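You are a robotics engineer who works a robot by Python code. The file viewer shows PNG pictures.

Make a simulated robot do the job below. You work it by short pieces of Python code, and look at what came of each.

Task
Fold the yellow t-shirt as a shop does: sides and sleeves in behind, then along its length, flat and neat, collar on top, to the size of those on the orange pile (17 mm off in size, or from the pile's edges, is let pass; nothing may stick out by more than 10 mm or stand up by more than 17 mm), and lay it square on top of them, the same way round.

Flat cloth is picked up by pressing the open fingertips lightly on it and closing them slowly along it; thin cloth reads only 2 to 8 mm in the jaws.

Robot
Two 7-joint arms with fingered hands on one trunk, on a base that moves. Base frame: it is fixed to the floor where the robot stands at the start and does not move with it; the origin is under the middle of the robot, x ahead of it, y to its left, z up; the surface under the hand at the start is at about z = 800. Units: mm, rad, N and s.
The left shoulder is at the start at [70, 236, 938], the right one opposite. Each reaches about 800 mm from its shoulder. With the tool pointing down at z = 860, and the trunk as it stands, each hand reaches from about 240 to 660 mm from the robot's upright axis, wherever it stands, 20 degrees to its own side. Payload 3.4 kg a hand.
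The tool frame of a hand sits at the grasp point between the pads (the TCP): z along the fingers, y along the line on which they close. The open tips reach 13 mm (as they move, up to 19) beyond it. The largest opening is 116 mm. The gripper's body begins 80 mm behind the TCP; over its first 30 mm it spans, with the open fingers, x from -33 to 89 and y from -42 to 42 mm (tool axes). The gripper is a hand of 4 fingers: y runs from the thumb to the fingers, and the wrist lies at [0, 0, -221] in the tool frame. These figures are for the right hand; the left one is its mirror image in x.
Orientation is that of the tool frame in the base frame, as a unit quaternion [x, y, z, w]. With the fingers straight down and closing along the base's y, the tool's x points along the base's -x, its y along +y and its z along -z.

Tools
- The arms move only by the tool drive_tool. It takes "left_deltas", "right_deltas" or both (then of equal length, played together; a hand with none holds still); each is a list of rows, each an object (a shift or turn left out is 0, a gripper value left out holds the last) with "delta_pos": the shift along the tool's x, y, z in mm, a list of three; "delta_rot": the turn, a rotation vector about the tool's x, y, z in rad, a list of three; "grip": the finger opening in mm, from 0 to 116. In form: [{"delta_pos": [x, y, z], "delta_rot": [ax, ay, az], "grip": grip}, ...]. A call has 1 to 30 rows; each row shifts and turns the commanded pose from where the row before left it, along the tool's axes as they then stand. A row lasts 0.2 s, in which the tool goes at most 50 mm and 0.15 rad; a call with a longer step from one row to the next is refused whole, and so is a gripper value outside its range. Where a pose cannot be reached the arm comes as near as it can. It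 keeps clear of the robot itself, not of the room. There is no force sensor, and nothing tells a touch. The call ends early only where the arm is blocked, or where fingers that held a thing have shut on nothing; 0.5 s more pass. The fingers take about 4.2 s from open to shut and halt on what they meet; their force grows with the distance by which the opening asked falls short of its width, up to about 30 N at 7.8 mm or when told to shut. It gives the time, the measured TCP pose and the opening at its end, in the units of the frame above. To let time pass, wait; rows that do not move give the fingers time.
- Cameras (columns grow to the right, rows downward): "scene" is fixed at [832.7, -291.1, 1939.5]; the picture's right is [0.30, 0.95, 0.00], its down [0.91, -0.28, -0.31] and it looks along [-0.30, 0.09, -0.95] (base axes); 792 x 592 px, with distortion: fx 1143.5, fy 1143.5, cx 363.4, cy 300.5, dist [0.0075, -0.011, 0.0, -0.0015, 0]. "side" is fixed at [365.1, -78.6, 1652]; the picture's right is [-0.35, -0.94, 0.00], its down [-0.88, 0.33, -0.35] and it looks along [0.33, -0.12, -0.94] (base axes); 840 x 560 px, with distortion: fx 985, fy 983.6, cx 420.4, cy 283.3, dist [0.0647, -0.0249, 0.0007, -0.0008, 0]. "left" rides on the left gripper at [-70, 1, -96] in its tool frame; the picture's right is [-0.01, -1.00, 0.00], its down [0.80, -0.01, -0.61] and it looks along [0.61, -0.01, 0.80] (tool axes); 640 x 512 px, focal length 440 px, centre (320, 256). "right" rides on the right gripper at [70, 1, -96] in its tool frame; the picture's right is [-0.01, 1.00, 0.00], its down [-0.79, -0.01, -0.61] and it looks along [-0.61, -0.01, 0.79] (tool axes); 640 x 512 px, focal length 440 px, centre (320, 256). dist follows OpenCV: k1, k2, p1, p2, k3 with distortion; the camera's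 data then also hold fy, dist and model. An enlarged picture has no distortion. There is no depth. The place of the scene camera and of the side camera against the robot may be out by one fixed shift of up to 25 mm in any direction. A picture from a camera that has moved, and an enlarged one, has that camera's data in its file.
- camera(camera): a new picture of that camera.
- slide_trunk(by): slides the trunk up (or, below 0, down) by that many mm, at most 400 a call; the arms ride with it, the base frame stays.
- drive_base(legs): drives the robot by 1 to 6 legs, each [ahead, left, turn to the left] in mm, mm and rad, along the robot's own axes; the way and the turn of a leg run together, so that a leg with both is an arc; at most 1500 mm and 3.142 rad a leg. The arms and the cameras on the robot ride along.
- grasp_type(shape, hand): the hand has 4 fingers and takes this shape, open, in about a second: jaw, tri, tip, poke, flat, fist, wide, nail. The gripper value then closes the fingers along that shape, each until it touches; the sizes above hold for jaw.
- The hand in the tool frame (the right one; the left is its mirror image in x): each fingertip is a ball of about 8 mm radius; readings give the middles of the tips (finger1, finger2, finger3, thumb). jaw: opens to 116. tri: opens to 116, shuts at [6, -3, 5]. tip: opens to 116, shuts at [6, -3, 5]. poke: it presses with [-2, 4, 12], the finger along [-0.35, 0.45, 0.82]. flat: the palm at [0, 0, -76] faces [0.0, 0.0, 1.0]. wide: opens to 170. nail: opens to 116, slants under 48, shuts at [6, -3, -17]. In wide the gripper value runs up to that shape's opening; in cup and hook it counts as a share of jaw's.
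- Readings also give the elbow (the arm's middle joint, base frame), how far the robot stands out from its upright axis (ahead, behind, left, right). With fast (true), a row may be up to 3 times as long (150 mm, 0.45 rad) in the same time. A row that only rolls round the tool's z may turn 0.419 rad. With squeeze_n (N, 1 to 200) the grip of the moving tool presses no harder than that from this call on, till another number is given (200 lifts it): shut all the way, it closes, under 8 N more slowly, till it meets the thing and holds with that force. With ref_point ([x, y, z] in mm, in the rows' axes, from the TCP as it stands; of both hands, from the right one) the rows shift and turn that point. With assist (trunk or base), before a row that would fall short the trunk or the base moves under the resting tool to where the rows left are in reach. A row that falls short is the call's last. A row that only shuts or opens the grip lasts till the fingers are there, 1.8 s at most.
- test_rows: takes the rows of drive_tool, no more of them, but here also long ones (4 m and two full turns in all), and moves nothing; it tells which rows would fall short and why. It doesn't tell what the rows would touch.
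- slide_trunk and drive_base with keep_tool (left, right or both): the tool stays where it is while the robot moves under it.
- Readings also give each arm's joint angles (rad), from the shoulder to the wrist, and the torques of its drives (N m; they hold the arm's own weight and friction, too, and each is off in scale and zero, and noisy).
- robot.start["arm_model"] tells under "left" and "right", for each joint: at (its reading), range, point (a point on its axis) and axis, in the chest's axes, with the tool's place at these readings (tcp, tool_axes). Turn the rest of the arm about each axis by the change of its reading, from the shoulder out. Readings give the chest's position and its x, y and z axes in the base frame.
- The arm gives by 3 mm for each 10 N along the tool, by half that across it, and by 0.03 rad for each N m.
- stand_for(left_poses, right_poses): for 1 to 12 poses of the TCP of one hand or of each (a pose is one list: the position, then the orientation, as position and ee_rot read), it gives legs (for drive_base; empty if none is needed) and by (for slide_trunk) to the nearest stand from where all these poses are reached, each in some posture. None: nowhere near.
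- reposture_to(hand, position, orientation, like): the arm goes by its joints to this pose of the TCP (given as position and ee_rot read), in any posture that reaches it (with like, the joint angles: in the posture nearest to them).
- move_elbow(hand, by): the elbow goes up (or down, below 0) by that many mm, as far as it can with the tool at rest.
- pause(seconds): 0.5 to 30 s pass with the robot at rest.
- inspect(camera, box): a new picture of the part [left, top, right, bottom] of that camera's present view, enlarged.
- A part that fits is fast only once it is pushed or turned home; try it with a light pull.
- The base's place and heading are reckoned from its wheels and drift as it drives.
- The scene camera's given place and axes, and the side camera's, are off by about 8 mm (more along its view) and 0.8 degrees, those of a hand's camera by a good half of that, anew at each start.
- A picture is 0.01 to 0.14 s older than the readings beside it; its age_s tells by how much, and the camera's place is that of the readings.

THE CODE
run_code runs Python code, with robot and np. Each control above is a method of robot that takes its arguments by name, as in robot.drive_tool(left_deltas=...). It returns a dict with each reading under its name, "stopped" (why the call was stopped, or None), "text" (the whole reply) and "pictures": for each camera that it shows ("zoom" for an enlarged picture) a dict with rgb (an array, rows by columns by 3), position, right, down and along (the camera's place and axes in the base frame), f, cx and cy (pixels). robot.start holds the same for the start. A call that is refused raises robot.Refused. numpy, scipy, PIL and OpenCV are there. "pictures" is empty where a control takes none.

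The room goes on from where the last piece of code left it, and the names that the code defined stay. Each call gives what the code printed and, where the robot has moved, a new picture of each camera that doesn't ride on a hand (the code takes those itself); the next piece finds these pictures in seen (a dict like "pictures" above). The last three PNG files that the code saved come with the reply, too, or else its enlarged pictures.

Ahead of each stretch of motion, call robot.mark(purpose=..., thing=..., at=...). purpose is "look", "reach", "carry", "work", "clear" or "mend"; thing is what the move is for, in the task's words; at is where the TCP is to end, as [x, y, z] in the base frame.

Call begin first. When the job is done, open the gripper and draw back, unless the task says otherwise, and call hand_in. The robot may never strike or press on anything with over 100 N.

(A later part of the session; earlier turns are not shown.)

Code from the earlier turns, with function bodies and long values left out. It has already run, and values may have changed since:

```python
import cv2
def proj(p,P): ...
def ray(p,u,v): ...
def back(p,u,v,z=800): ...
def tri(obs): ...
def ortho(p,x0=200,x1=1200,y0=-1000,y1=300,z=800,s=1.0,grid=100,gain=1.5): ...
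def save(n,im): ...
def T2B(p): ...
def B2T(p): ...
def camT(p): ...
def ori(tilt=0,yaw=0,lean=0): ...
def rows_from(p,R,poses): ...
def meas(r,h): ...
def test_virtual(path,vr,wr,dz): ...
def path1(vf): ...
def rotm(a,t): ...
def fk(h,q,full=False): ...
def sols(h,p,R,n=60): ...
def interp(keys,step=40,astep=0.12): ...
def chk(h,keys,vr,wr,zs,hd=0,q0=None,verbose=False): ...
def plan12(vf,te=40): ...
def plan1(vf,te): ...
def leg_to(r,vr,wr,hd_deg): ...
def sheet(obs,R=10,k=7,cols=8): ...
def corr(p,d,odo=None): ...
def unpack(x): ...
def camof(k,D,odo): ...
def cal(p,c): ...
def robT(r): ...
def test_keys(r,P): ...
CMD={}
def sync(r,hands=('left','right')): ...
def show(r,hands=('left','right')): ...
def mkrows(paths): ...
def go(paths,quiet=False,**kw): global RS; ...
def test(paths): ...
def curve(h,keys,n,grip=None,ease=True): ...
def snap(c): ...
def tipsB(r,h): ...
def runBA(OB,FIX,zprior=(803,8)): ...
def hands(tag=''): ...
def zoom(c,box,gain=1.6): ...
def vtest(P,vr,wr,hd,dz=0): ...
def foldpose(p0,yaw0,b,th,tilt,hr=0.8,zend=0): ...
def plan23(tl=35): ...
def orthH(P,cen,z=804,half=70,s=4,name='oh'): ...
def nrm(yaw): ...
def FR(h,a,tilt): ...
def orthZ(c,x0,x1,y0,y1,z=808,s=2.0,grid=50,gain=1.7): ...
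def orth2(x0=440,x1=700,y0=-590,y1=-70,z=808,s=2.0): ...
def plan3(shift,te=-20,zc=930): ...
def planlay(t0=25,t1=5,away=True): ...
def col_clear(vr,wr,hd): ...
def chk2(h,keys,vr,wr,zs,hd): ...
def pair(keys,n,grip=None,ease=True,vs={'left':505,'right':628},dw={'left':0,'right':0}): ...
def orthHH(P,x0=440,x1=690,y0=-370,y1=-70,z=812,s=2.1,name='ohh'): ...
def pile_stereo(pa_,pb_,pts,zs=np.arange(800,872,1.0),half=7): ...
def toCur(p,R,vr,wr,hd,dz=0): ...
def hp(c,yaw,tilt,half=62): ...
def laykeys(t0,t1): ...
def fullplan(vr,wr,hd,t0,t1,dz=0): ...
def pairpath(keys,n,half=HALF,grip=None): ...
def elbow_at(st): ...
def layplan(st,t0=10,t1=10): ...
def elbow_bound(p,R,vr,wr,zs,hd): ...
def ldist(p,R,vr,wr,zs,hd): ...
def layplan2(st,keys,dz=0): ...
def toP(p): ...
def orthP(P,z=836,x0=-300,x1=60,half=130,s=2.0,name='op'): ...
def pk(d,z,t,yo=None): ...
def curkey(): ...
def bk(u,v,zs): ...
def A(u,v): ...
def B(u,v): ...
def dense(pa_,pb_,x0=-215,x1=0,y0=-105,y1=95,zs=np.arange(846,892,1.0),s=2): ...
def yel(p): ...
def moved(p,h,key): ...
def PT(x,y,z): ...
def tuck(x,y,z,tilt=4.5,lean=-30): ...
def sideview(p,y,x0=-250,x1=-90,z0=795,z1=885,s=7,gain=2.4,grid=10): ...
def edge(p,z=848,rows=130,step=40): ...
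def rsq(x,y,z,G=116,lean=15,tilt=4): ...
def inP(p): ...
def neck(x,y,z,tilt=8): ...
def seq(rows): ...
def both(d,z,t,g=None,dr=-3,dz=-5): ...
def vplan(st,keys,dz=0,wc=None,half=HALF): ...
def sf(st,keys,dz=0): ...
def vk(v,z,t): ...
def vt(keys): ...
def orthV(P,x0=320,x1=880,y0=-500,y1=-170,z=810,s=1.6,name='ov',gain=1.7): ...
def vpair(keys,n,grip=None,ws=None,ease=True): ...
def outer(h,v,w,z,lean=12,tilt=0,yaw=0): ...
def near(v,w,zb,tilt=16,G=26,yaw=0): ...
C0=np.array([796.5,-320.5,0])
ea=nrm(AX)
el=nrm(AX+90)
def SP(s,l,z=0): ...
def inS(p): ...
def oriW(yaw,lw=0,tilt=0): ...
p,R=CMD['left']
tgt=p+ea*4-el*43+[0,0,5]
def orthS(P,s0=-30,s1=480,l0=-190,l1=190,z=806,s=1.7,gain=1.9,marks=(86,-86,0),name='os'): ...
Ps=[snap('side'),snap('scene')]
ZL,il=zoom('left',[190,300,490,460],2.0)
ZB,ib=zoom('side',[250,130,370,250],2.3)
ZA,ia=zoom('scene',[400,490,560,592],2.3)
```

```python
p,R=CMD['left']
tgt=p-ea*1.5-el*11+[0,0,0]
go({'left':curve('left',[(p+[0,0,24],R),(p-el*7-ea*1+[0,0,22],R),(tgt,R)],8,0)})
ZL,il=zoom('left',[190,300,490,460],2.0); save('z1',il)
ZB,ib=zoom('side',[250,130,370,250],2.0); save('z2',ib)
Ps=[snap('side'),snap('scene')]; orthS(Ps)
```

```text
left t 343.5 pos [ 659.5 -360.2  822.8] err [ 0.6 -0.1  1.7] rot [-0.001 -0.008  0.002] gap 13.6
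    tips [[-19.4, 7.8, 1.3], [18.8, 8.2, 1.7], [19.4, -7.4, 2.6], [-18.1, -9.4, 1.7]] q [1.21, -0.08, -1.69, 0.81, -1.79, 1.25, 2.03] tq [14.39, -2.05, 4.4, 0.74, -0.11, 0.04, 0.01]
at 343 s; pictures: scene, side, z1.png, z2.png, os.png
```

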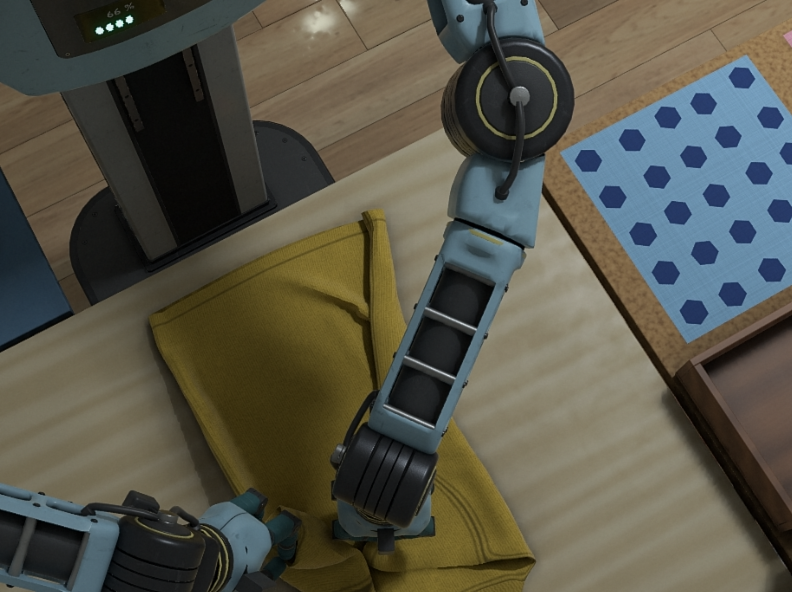

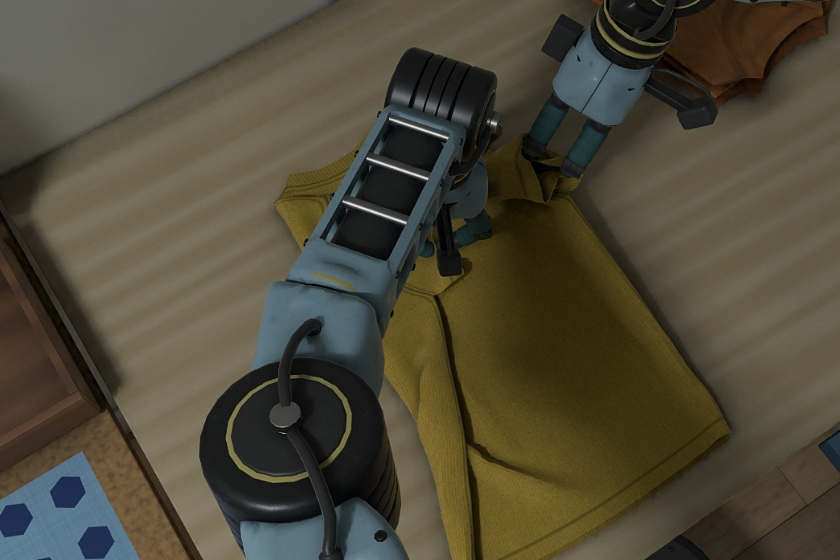

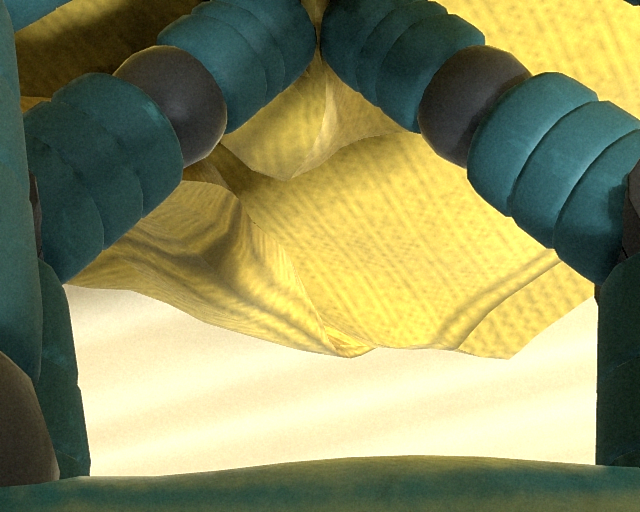

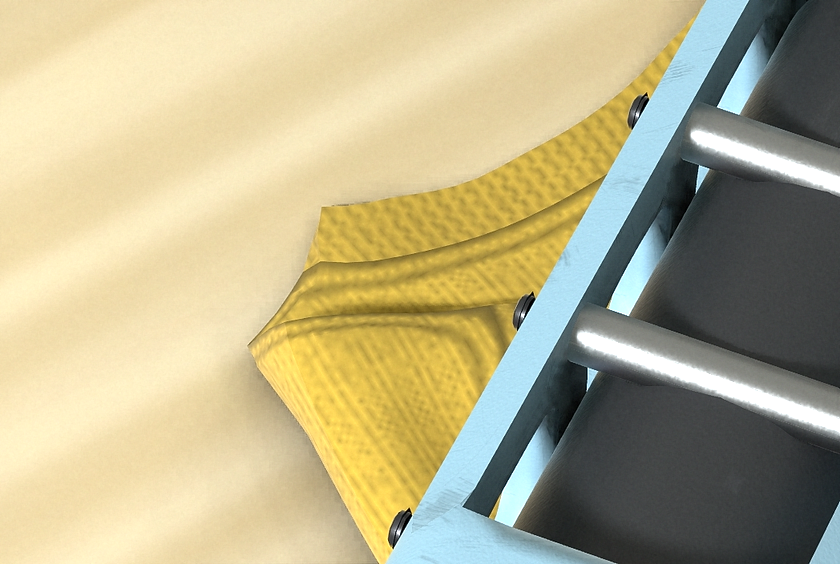

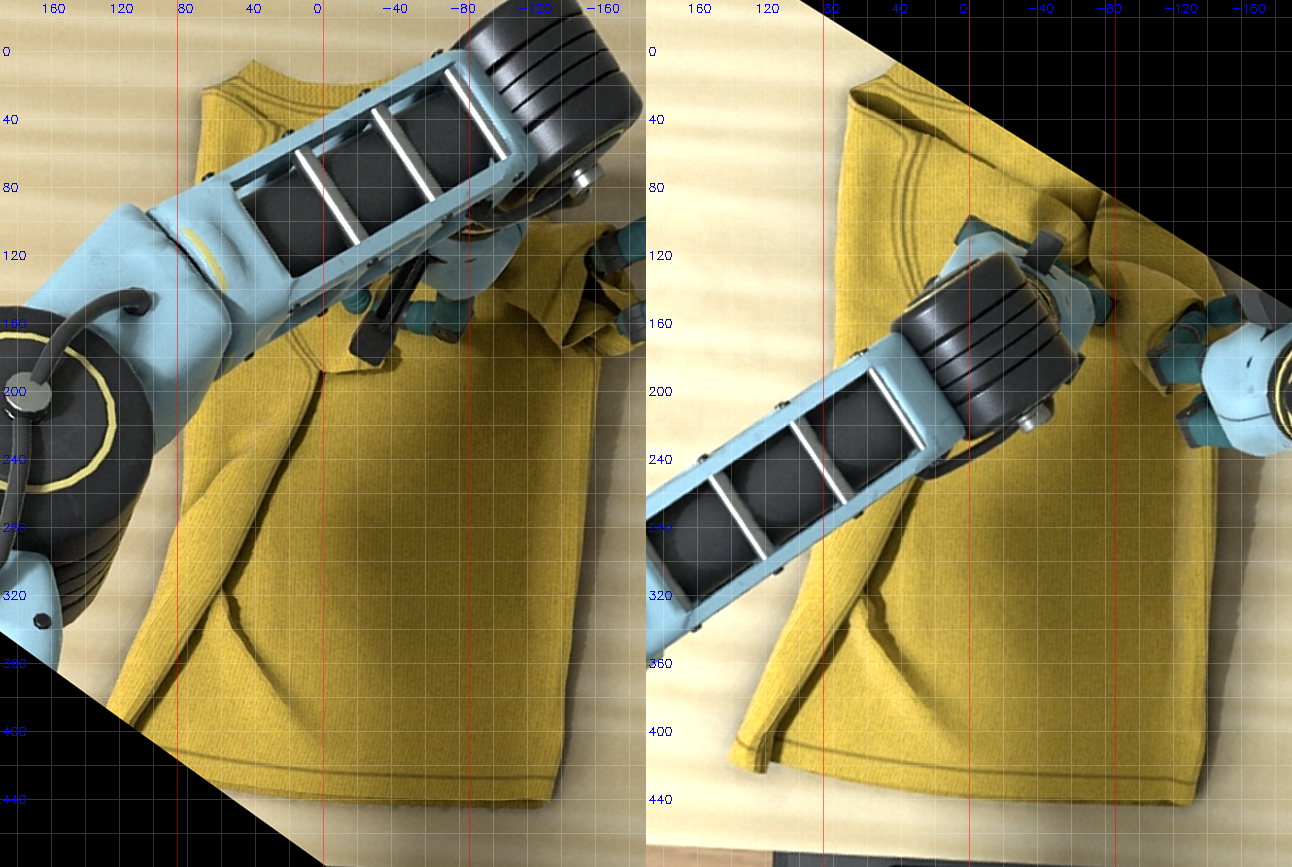

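```python
ZA,ia=zoom('scene',[320,195,420,295],1.7); save('z1',ia)
ZB,ib=zoom('side',[650,360,750,460],2.0); save('z2',ib)
ZC,ic=zoom('scene',[130,290,230,390],2.4); save('z3',ic)
```

```text
at 343 s; pictures: z1.png, z2.png, z3.png
```

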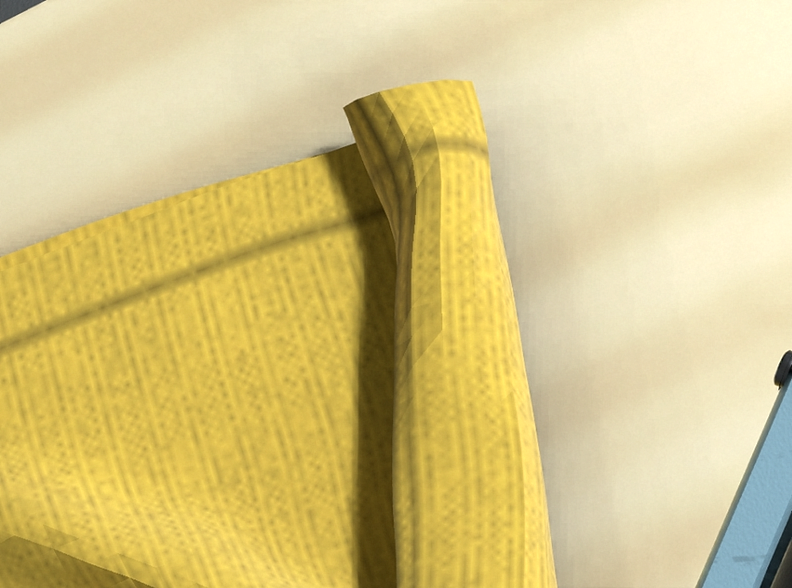

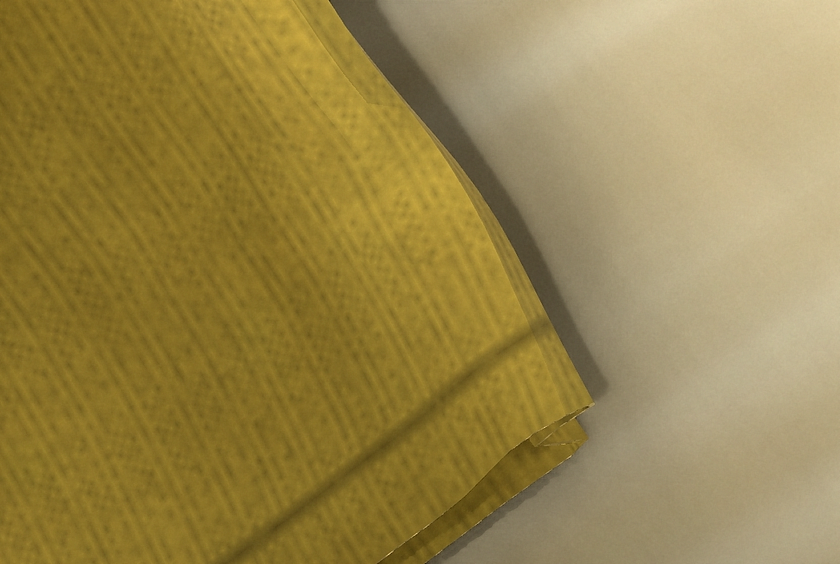

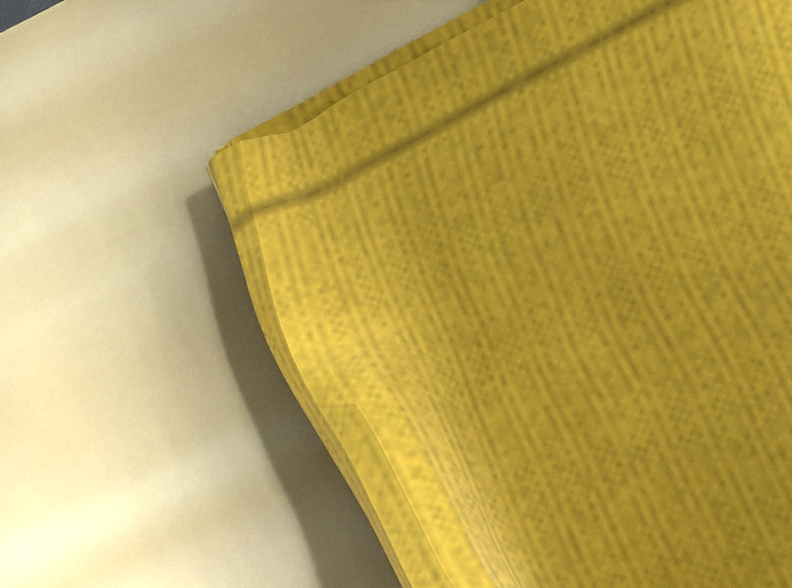

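```python
rollA=back(ZA,410,88,818); rollB=back(ZA,470,560,816); print(rollA,rollB,inS(rollA),inS(rollB))
C0=SP(1.5,-7); AX=1.9; ea=nrm(AX); el=nrm(AX+90); print(C0)
ur=(rollB-rollA)*[1,1,0]; ur/=np.linalg.norm(ur); yawR=np.degrees(np.arctan2(ur[1],ur[0]))+90; print('yaw',yawR)
LH=rollA*[1,1,0]+ur*28
p,R=CMD['left']
pl=[(p,R,10),(p,R,18),(p+[0,0,1],R,20)]+curve('left',[(p+[0,3,30],R),(p+[-60,70,75],ori(0,66)),([470,-190,900],ori(0,70)),(LH+[0,0,868],ori(0,yawR))],19,26)
pr=[CMD['right']+(0,)]*9+curve('right',[(SP(160,-90,903),oriW(-60,12)),(SP(157,-38,888),oriW(-58,3)),(SP(155,-4,853),oriW(-57,0)),(SP(155,6,830),oriW(-56,0))],13,0)
print(test({'left':pl,'right':pr}))
print(test({'left':pl+[(LH+[0,0,825],ori(0,yawR),26),(SP(415,60,880),ori(0,85),26),(SP(418,10,825),ori(0,92),26)],'right':pr+pr[-1:]*3}))
```

```text
[ 372.195 -218.311  818.   ] [ 455.925 -251.682  816.   ] [416.8 129.4] [335.4  90.7]
[ 795.455 -327.582    0.   ]
yaw 68.26957613929137
every row is in reach
every row is in reach
at 343 s; pictures: scene, side
```

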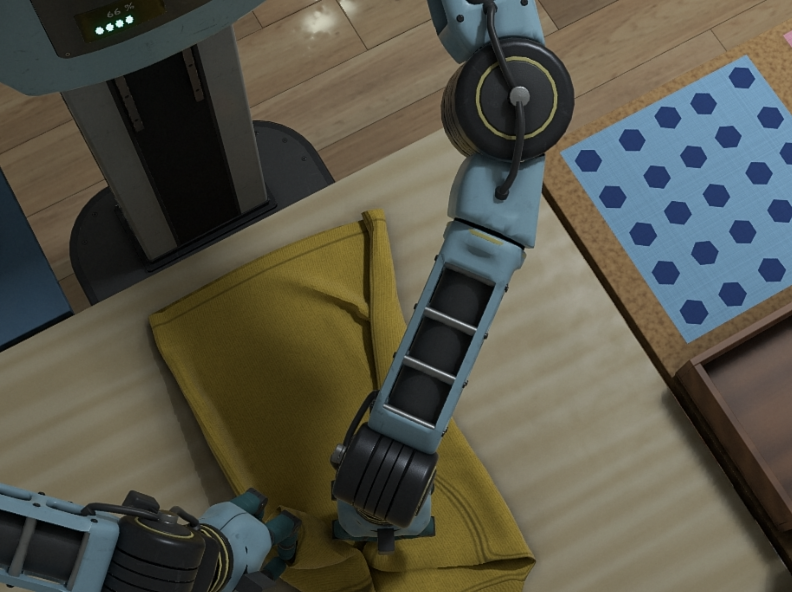

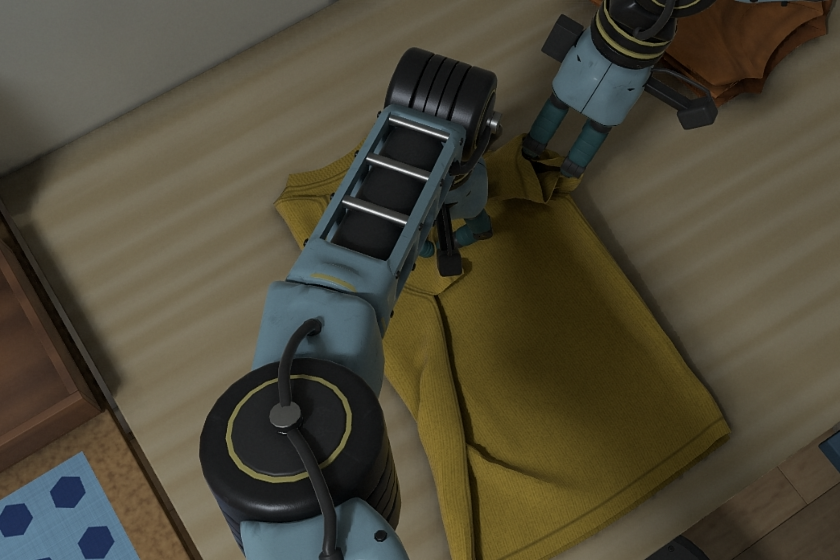

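```python
robot.mark(purpose='mend',thing='left hem corner of the yellow t-shirt',at=T2B(LH+[0,0,868]).tolist())
go({'left':pl})
Ps=[snap('side'),snap('scene')]; orthS(Ps)
Ph=hands()
```

```text
left t 348.9 pos [ 397.3 -228.2  868.7] err [-0.9  0.5  0.7] rot [ 0.003 -0.011  0.008] gap 25.0
    tips [[-19.1, 21.2, 4.8], [18.5, 20.5, 5.0], [18.7, -21.5, 4.6], [-18.9, -20.8, 4.7]] q [1.22, 0.76, -1.87, 2.37, -2.16, 1.4, 2.88] tq [8.3, 0.52, 4.55, 3.34, 0.03, 0.02, 0.0]
at 349 s; pictures: scene, side, os.png, hands.png
```

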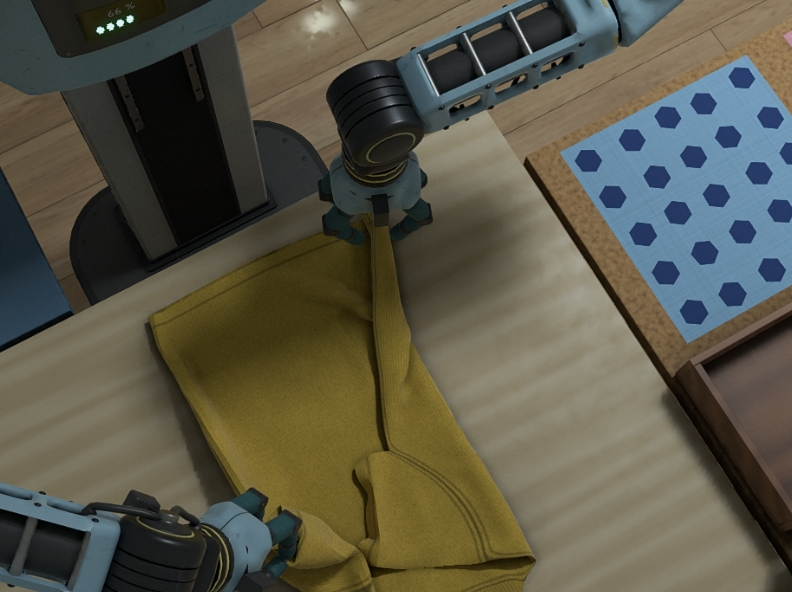

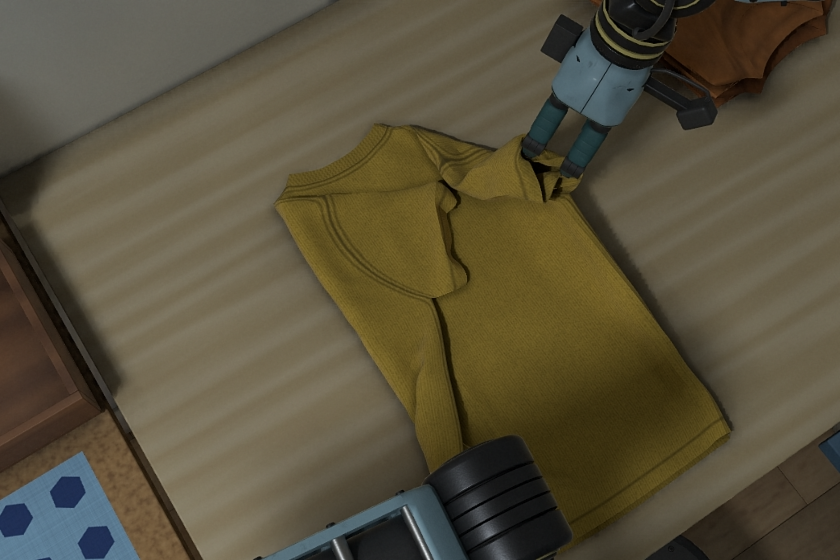

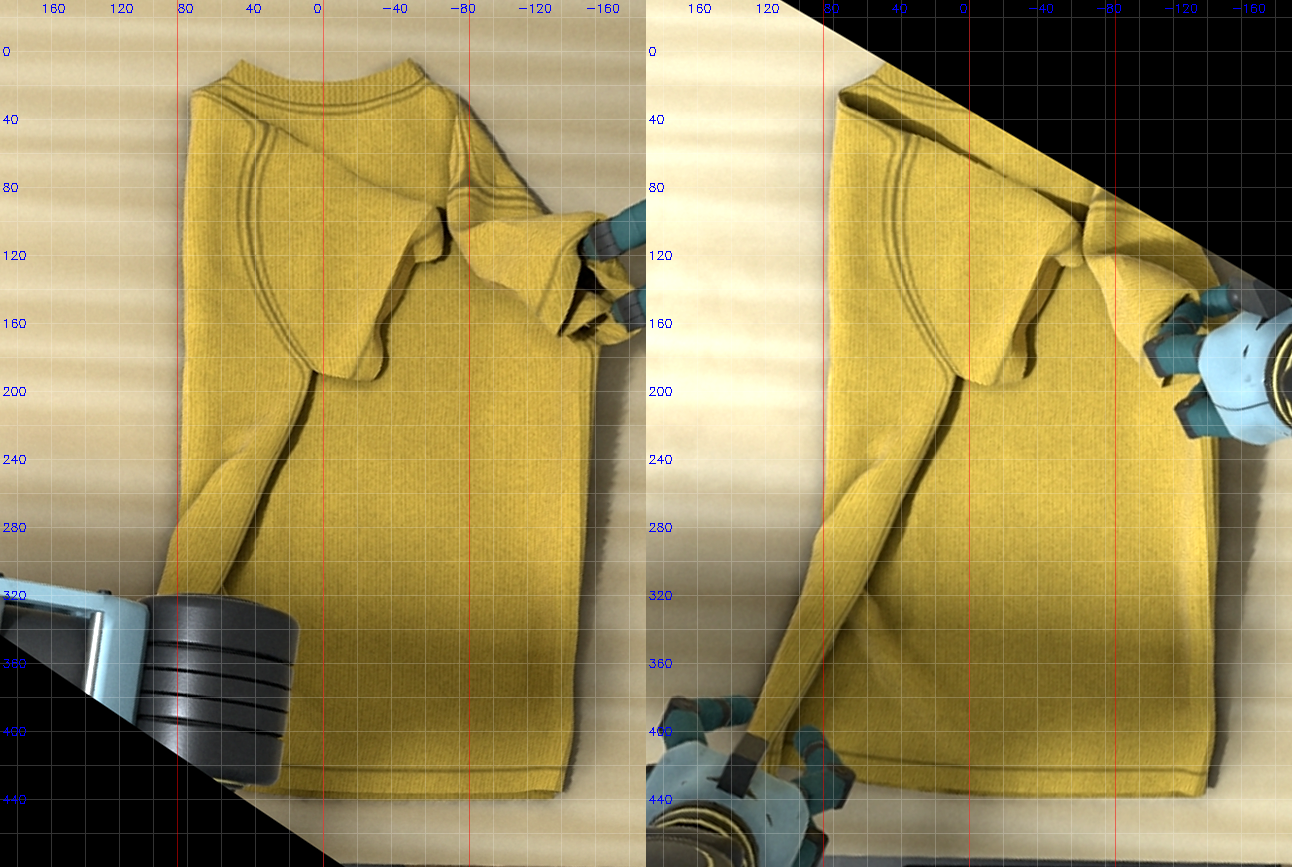

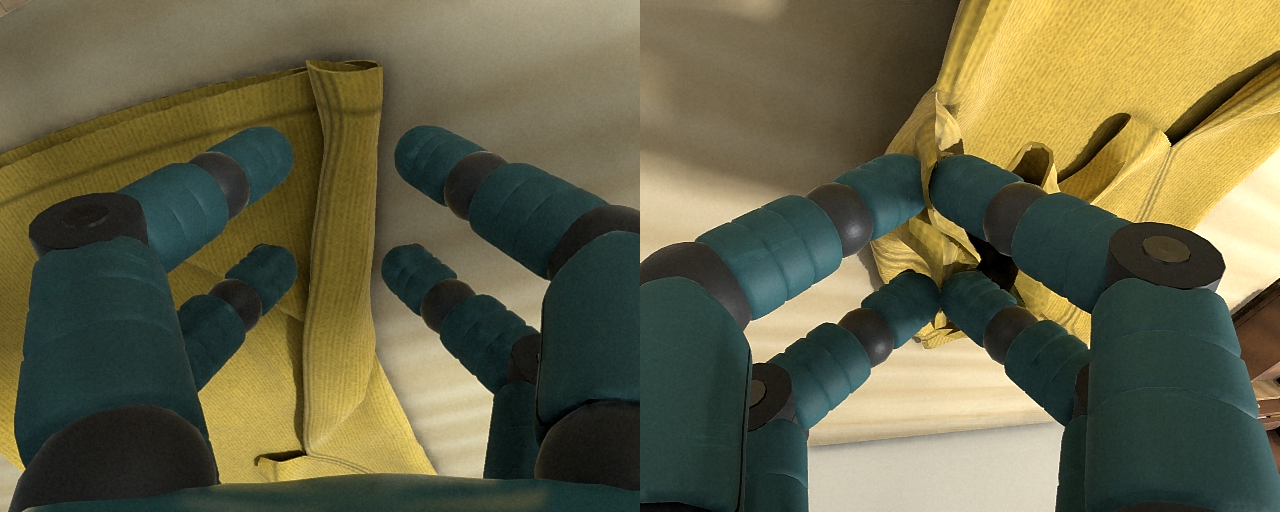

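```python
robot.mark(purpose='mend',thing='right sleeve of the yellow t-shirt',at=T2B(SP(155,6,832)).tolist())
pr=curve('right',[(SP(160,-90,903),oriW(-60,12)),(SP(157,-38,888),oriW(-58,3)),(SP(155,-4,855),oriW(-57,0)),(SP(155,6,833),oriW(-56,0))],13,0)
go({'right':pr})
Ps=[snap('side'),snap('scene')]; orthS(Ps)
Ph=hands()
```

```text
right t 352.5 pos [ 640.9 -328.1  833.5] err [ 0.6 -1.3  0.5] rot [ 0.005 -0.005 -0.004] gap 12.0
    tips [[19.2, 6.3, 1.8], [-19.3, 7.1, 2.2], [-19.5, -8.3, 2.5], [19.1, -9.0, 2.0]] q [1.3, 0.09, -1.81, 1.1, -1.7, 1.21, 2.07] tq [12.64, -0.97, 5.31, 0.3, -0.04, -0.13, 0.05]
at 353 s; pictures: scene, side, os.png, hands.png
```

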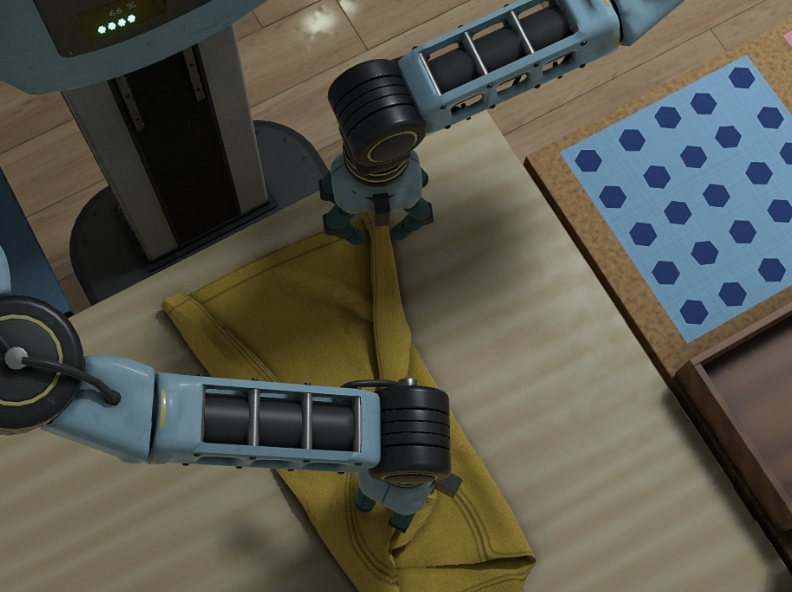

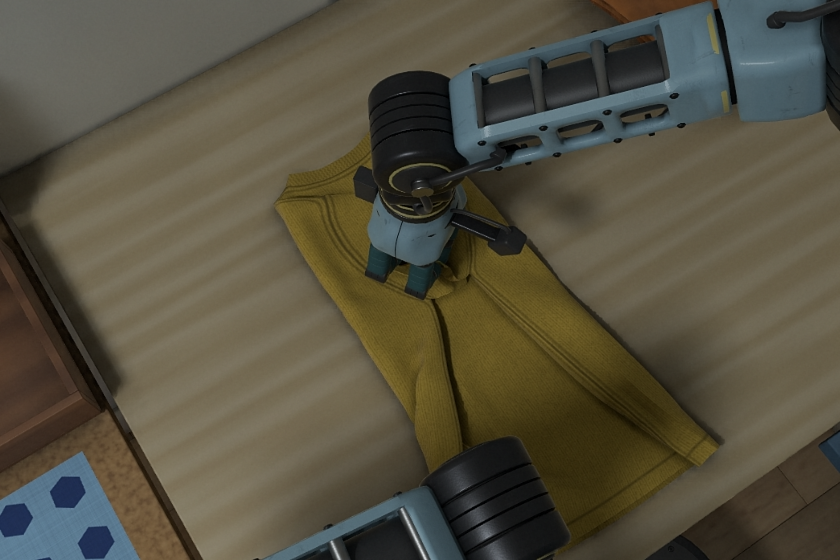

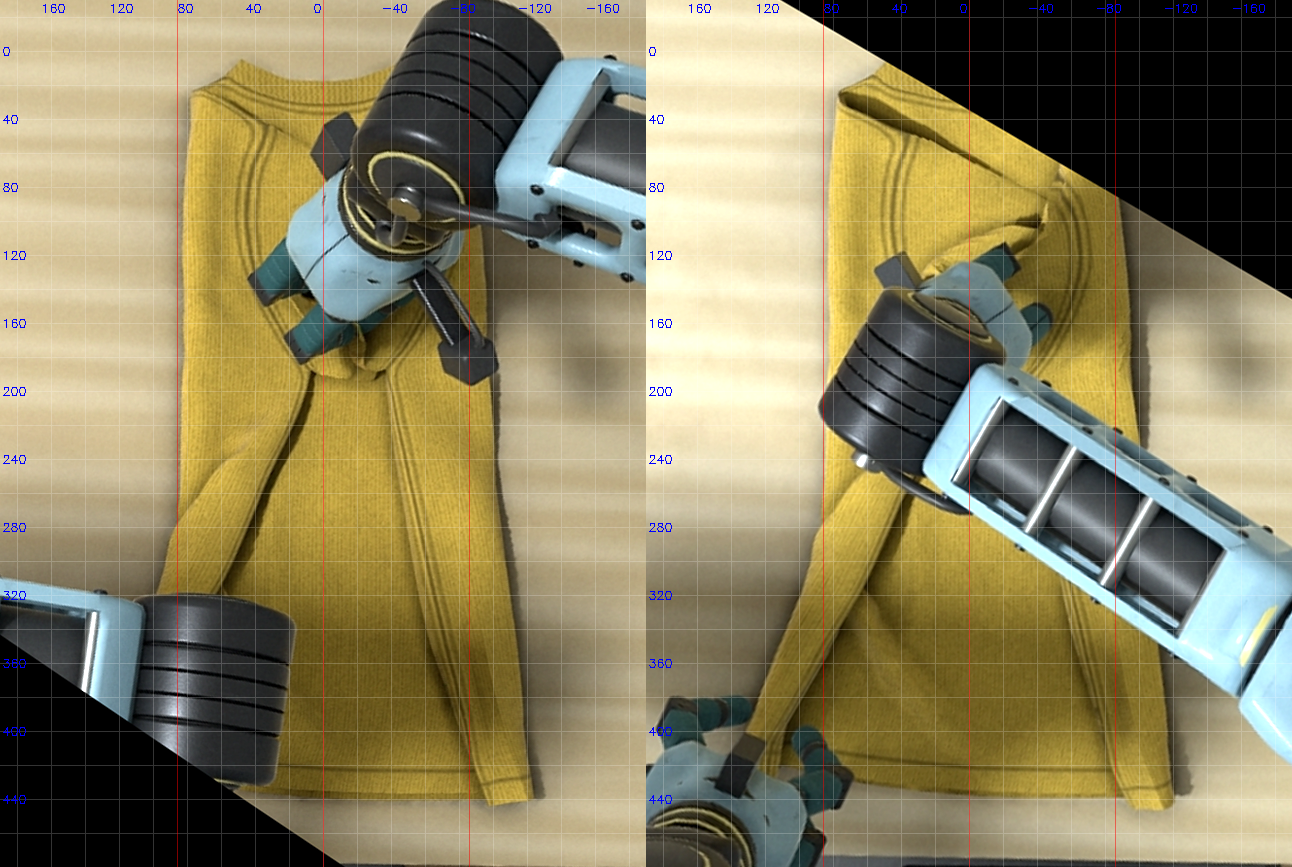

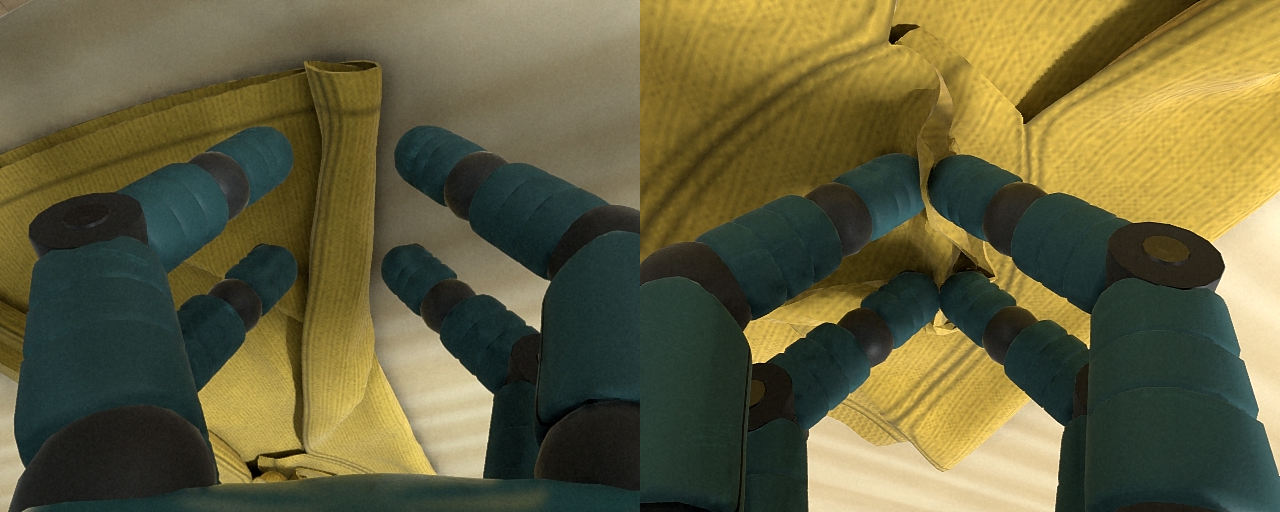

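```python
ZA,ia=zoom('scene',[330,460,490,592],2.0); save('z1',ia)
ZR,ir=zoom('right',[80,230,420,490],1.7); save('z2',ir)
```

```text
at 353 s; pictures: z1.png, z2.png
```

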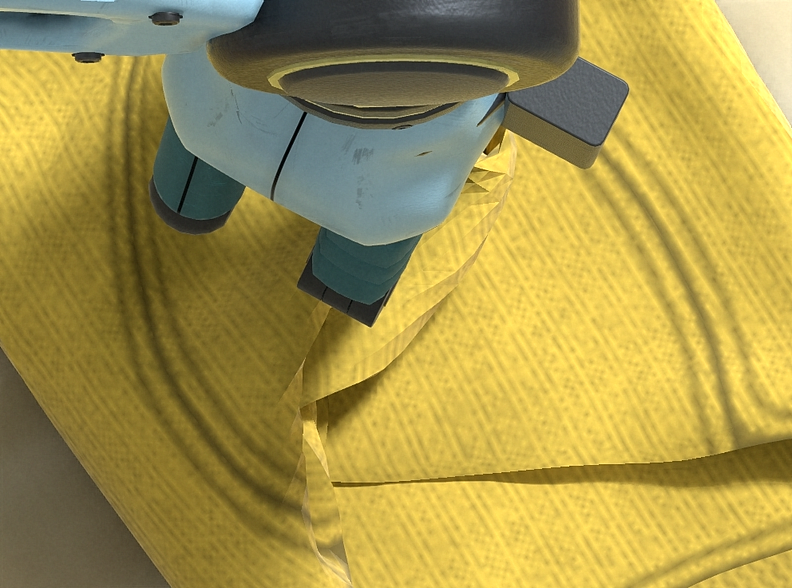

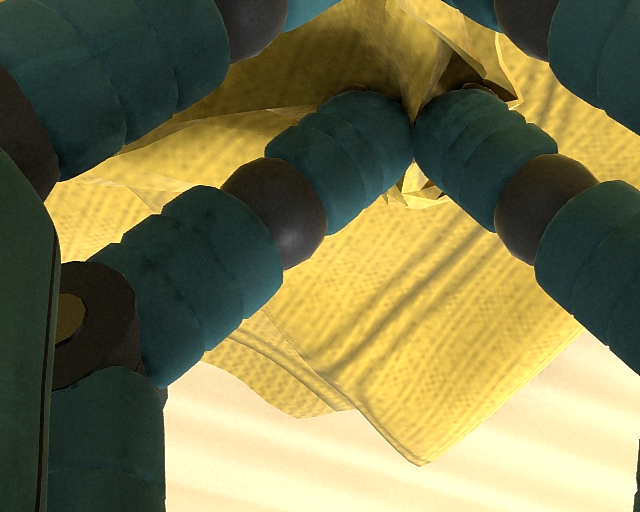

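```python
pr=curve('right',[(SP(153,9,850),oriW(-57,0)),(SP(147,22,850),oriW(-60,0)),(SP(143,30,832),oriW(-62,0))],8,0)
go({'right':pr})
Ps=[snap('side'),snap('scene')]; orthS(Ps)
ZA,ia=zoom('scene',[330,460,490,592],2.0); save('z1',ia)
Ph=hands()
```

```text
right t 354.5 pos [ 652.4 -303.6  832.8] err [ 0.9 -1.2  0.8] rot [ 0.005 -0.005 -0.003] gap 12.0
    tips [[19.2, 6.3, 1.8], [-19.3, 7.1, 2.2], [-19.5, -8.3, 2.5], [19.1, -9.0, 2.0]] q [1.28, -0.03, -1.79, 0.91, -1.69, 1.23, 2.11] tq [12.17, -1.28, 4.9, 0.2, -0.17, -0.18, 0.13]
at 354 s; pictures: scene, side, os.png, z1.png, hands.png
```

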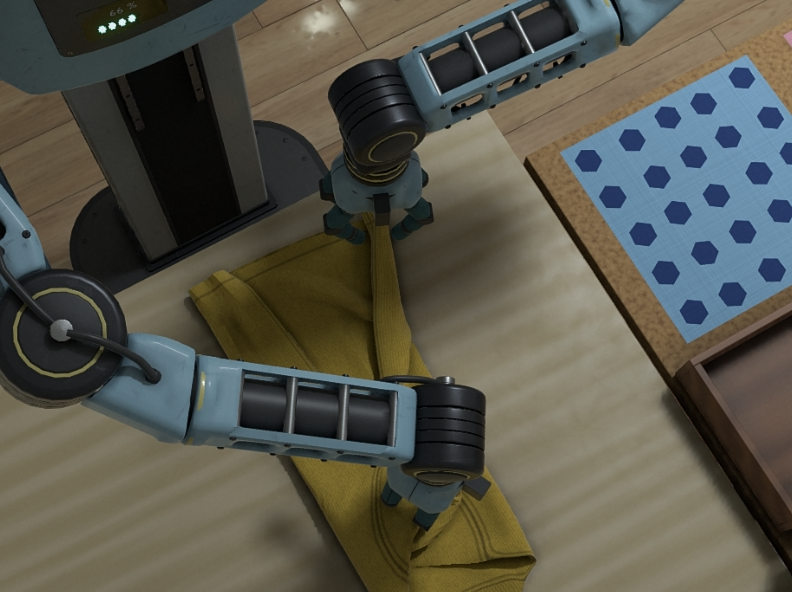

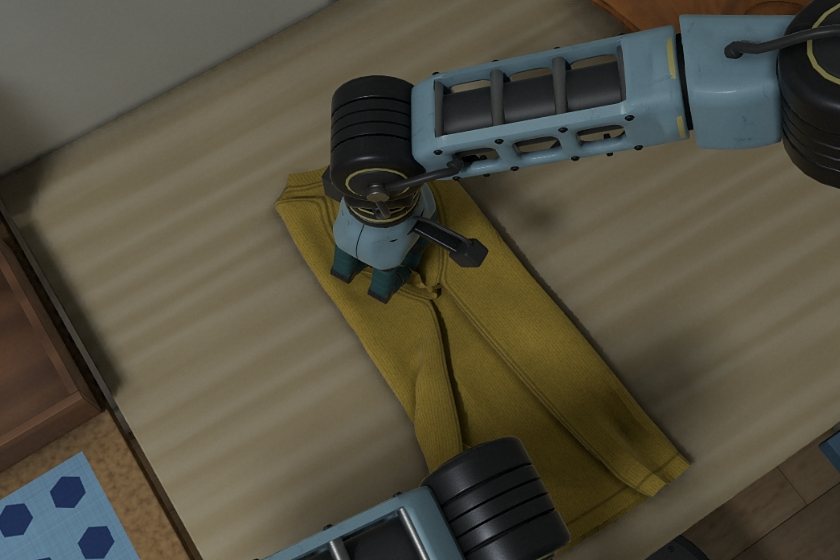

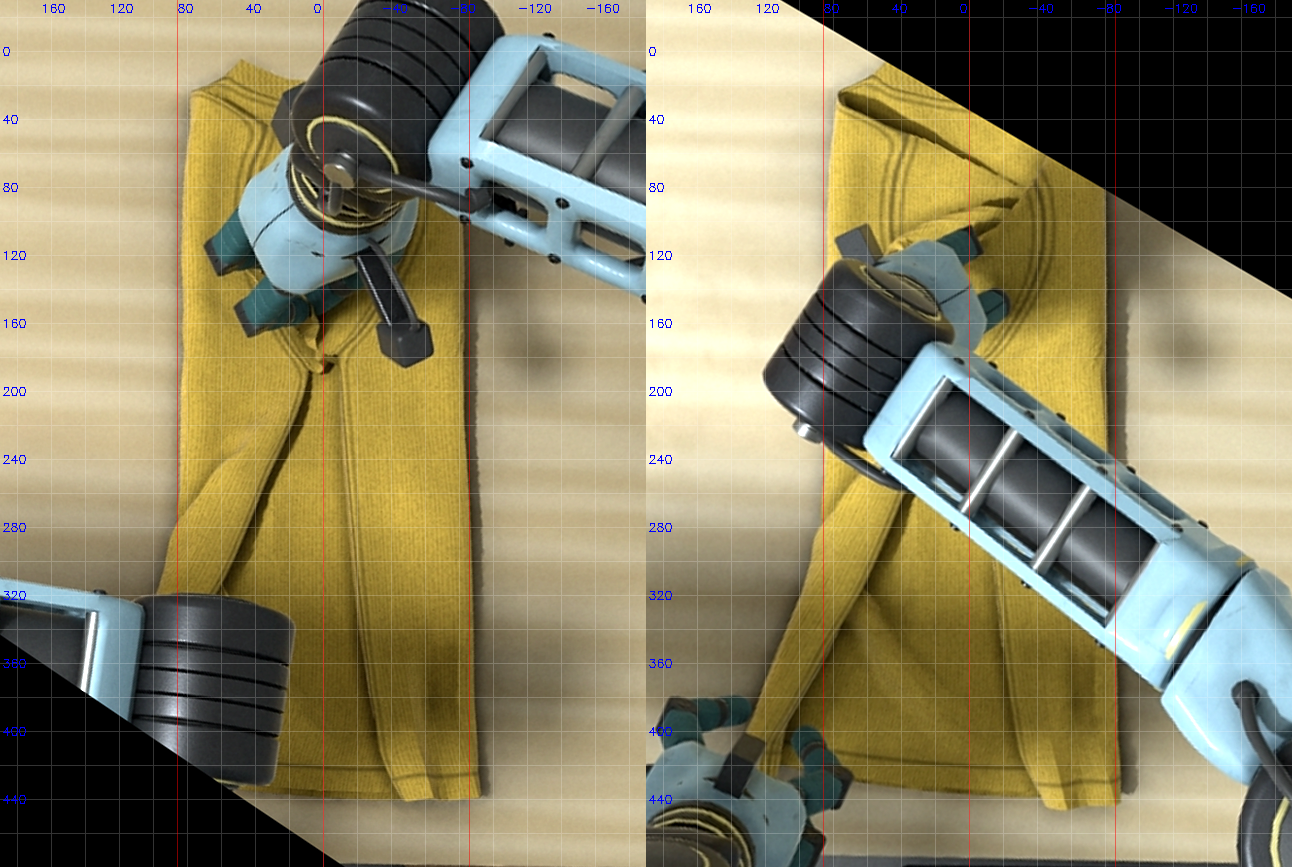

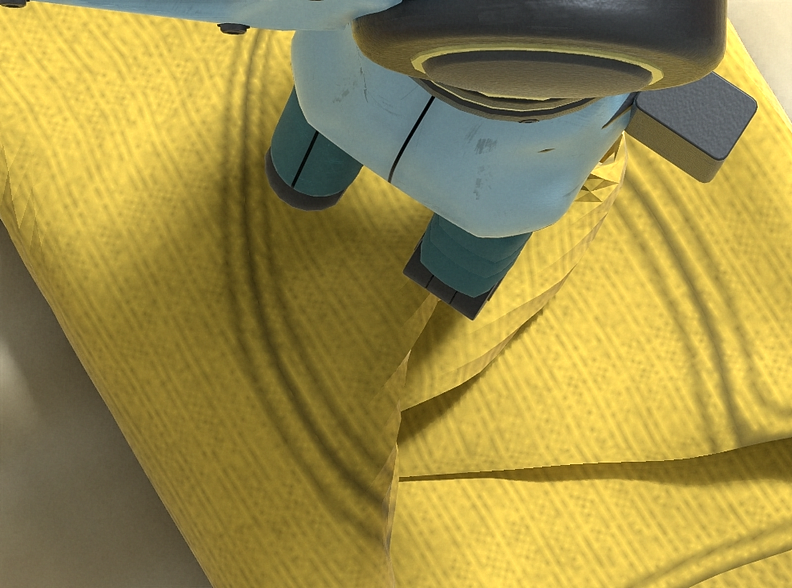

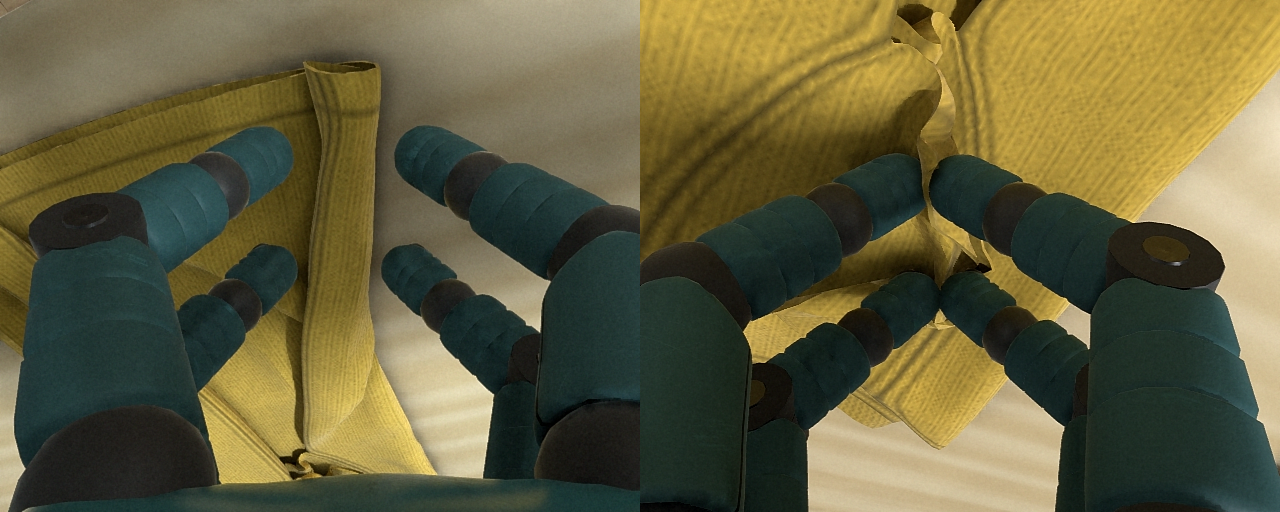

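```python
p,R=CMD['right']
robot.mark(purpose='mend',thing='right hem corner of the yellow t-shirt',at=T2B(SP(230,-60,890)).tolist())
pr=[(p-[0,0,3],R,10),(p-[0,0,4],R,18),(p-[0,0,3],R,22)]+curve('right',[(p+[0,0,28],R),(SP(175,0,885),oriW(-64,0)),(SP(240,-60,895),oriW(-68,0))],10,24)
go({'right':pr})
Ps=[snap('side'),snap('scene')]; orthS(Ps)
ZA,ia=zoom('side',[330,130,500,310],2.0); save('z1',ia)
ZR,ir=zoom('right',[0,150,640,512],1.7); save('z2',ir)
```

```text
right t 358.3 pos [ 557.2 -397.2  895. ] err [-0.4 -1.7 -0. ] rot [ 0.006 -0.001 -0.006] gap 24.3
    tips [[18.8, 19.4, 5.6], [-19.8, 19.9, 4.8], [-19.5, -20.1, 4.8], [19.2, -19.7, 4.1]] q [1.47, 0.5, -1.84, 1.81, -1.74, 1.28, 2.57] tq [10.33, -0.85, 6.04, 0.25, 0.03, -0.01, 0.03]
at 358 s; pictures: scene, side, os.png, z1.png, z2.png
```

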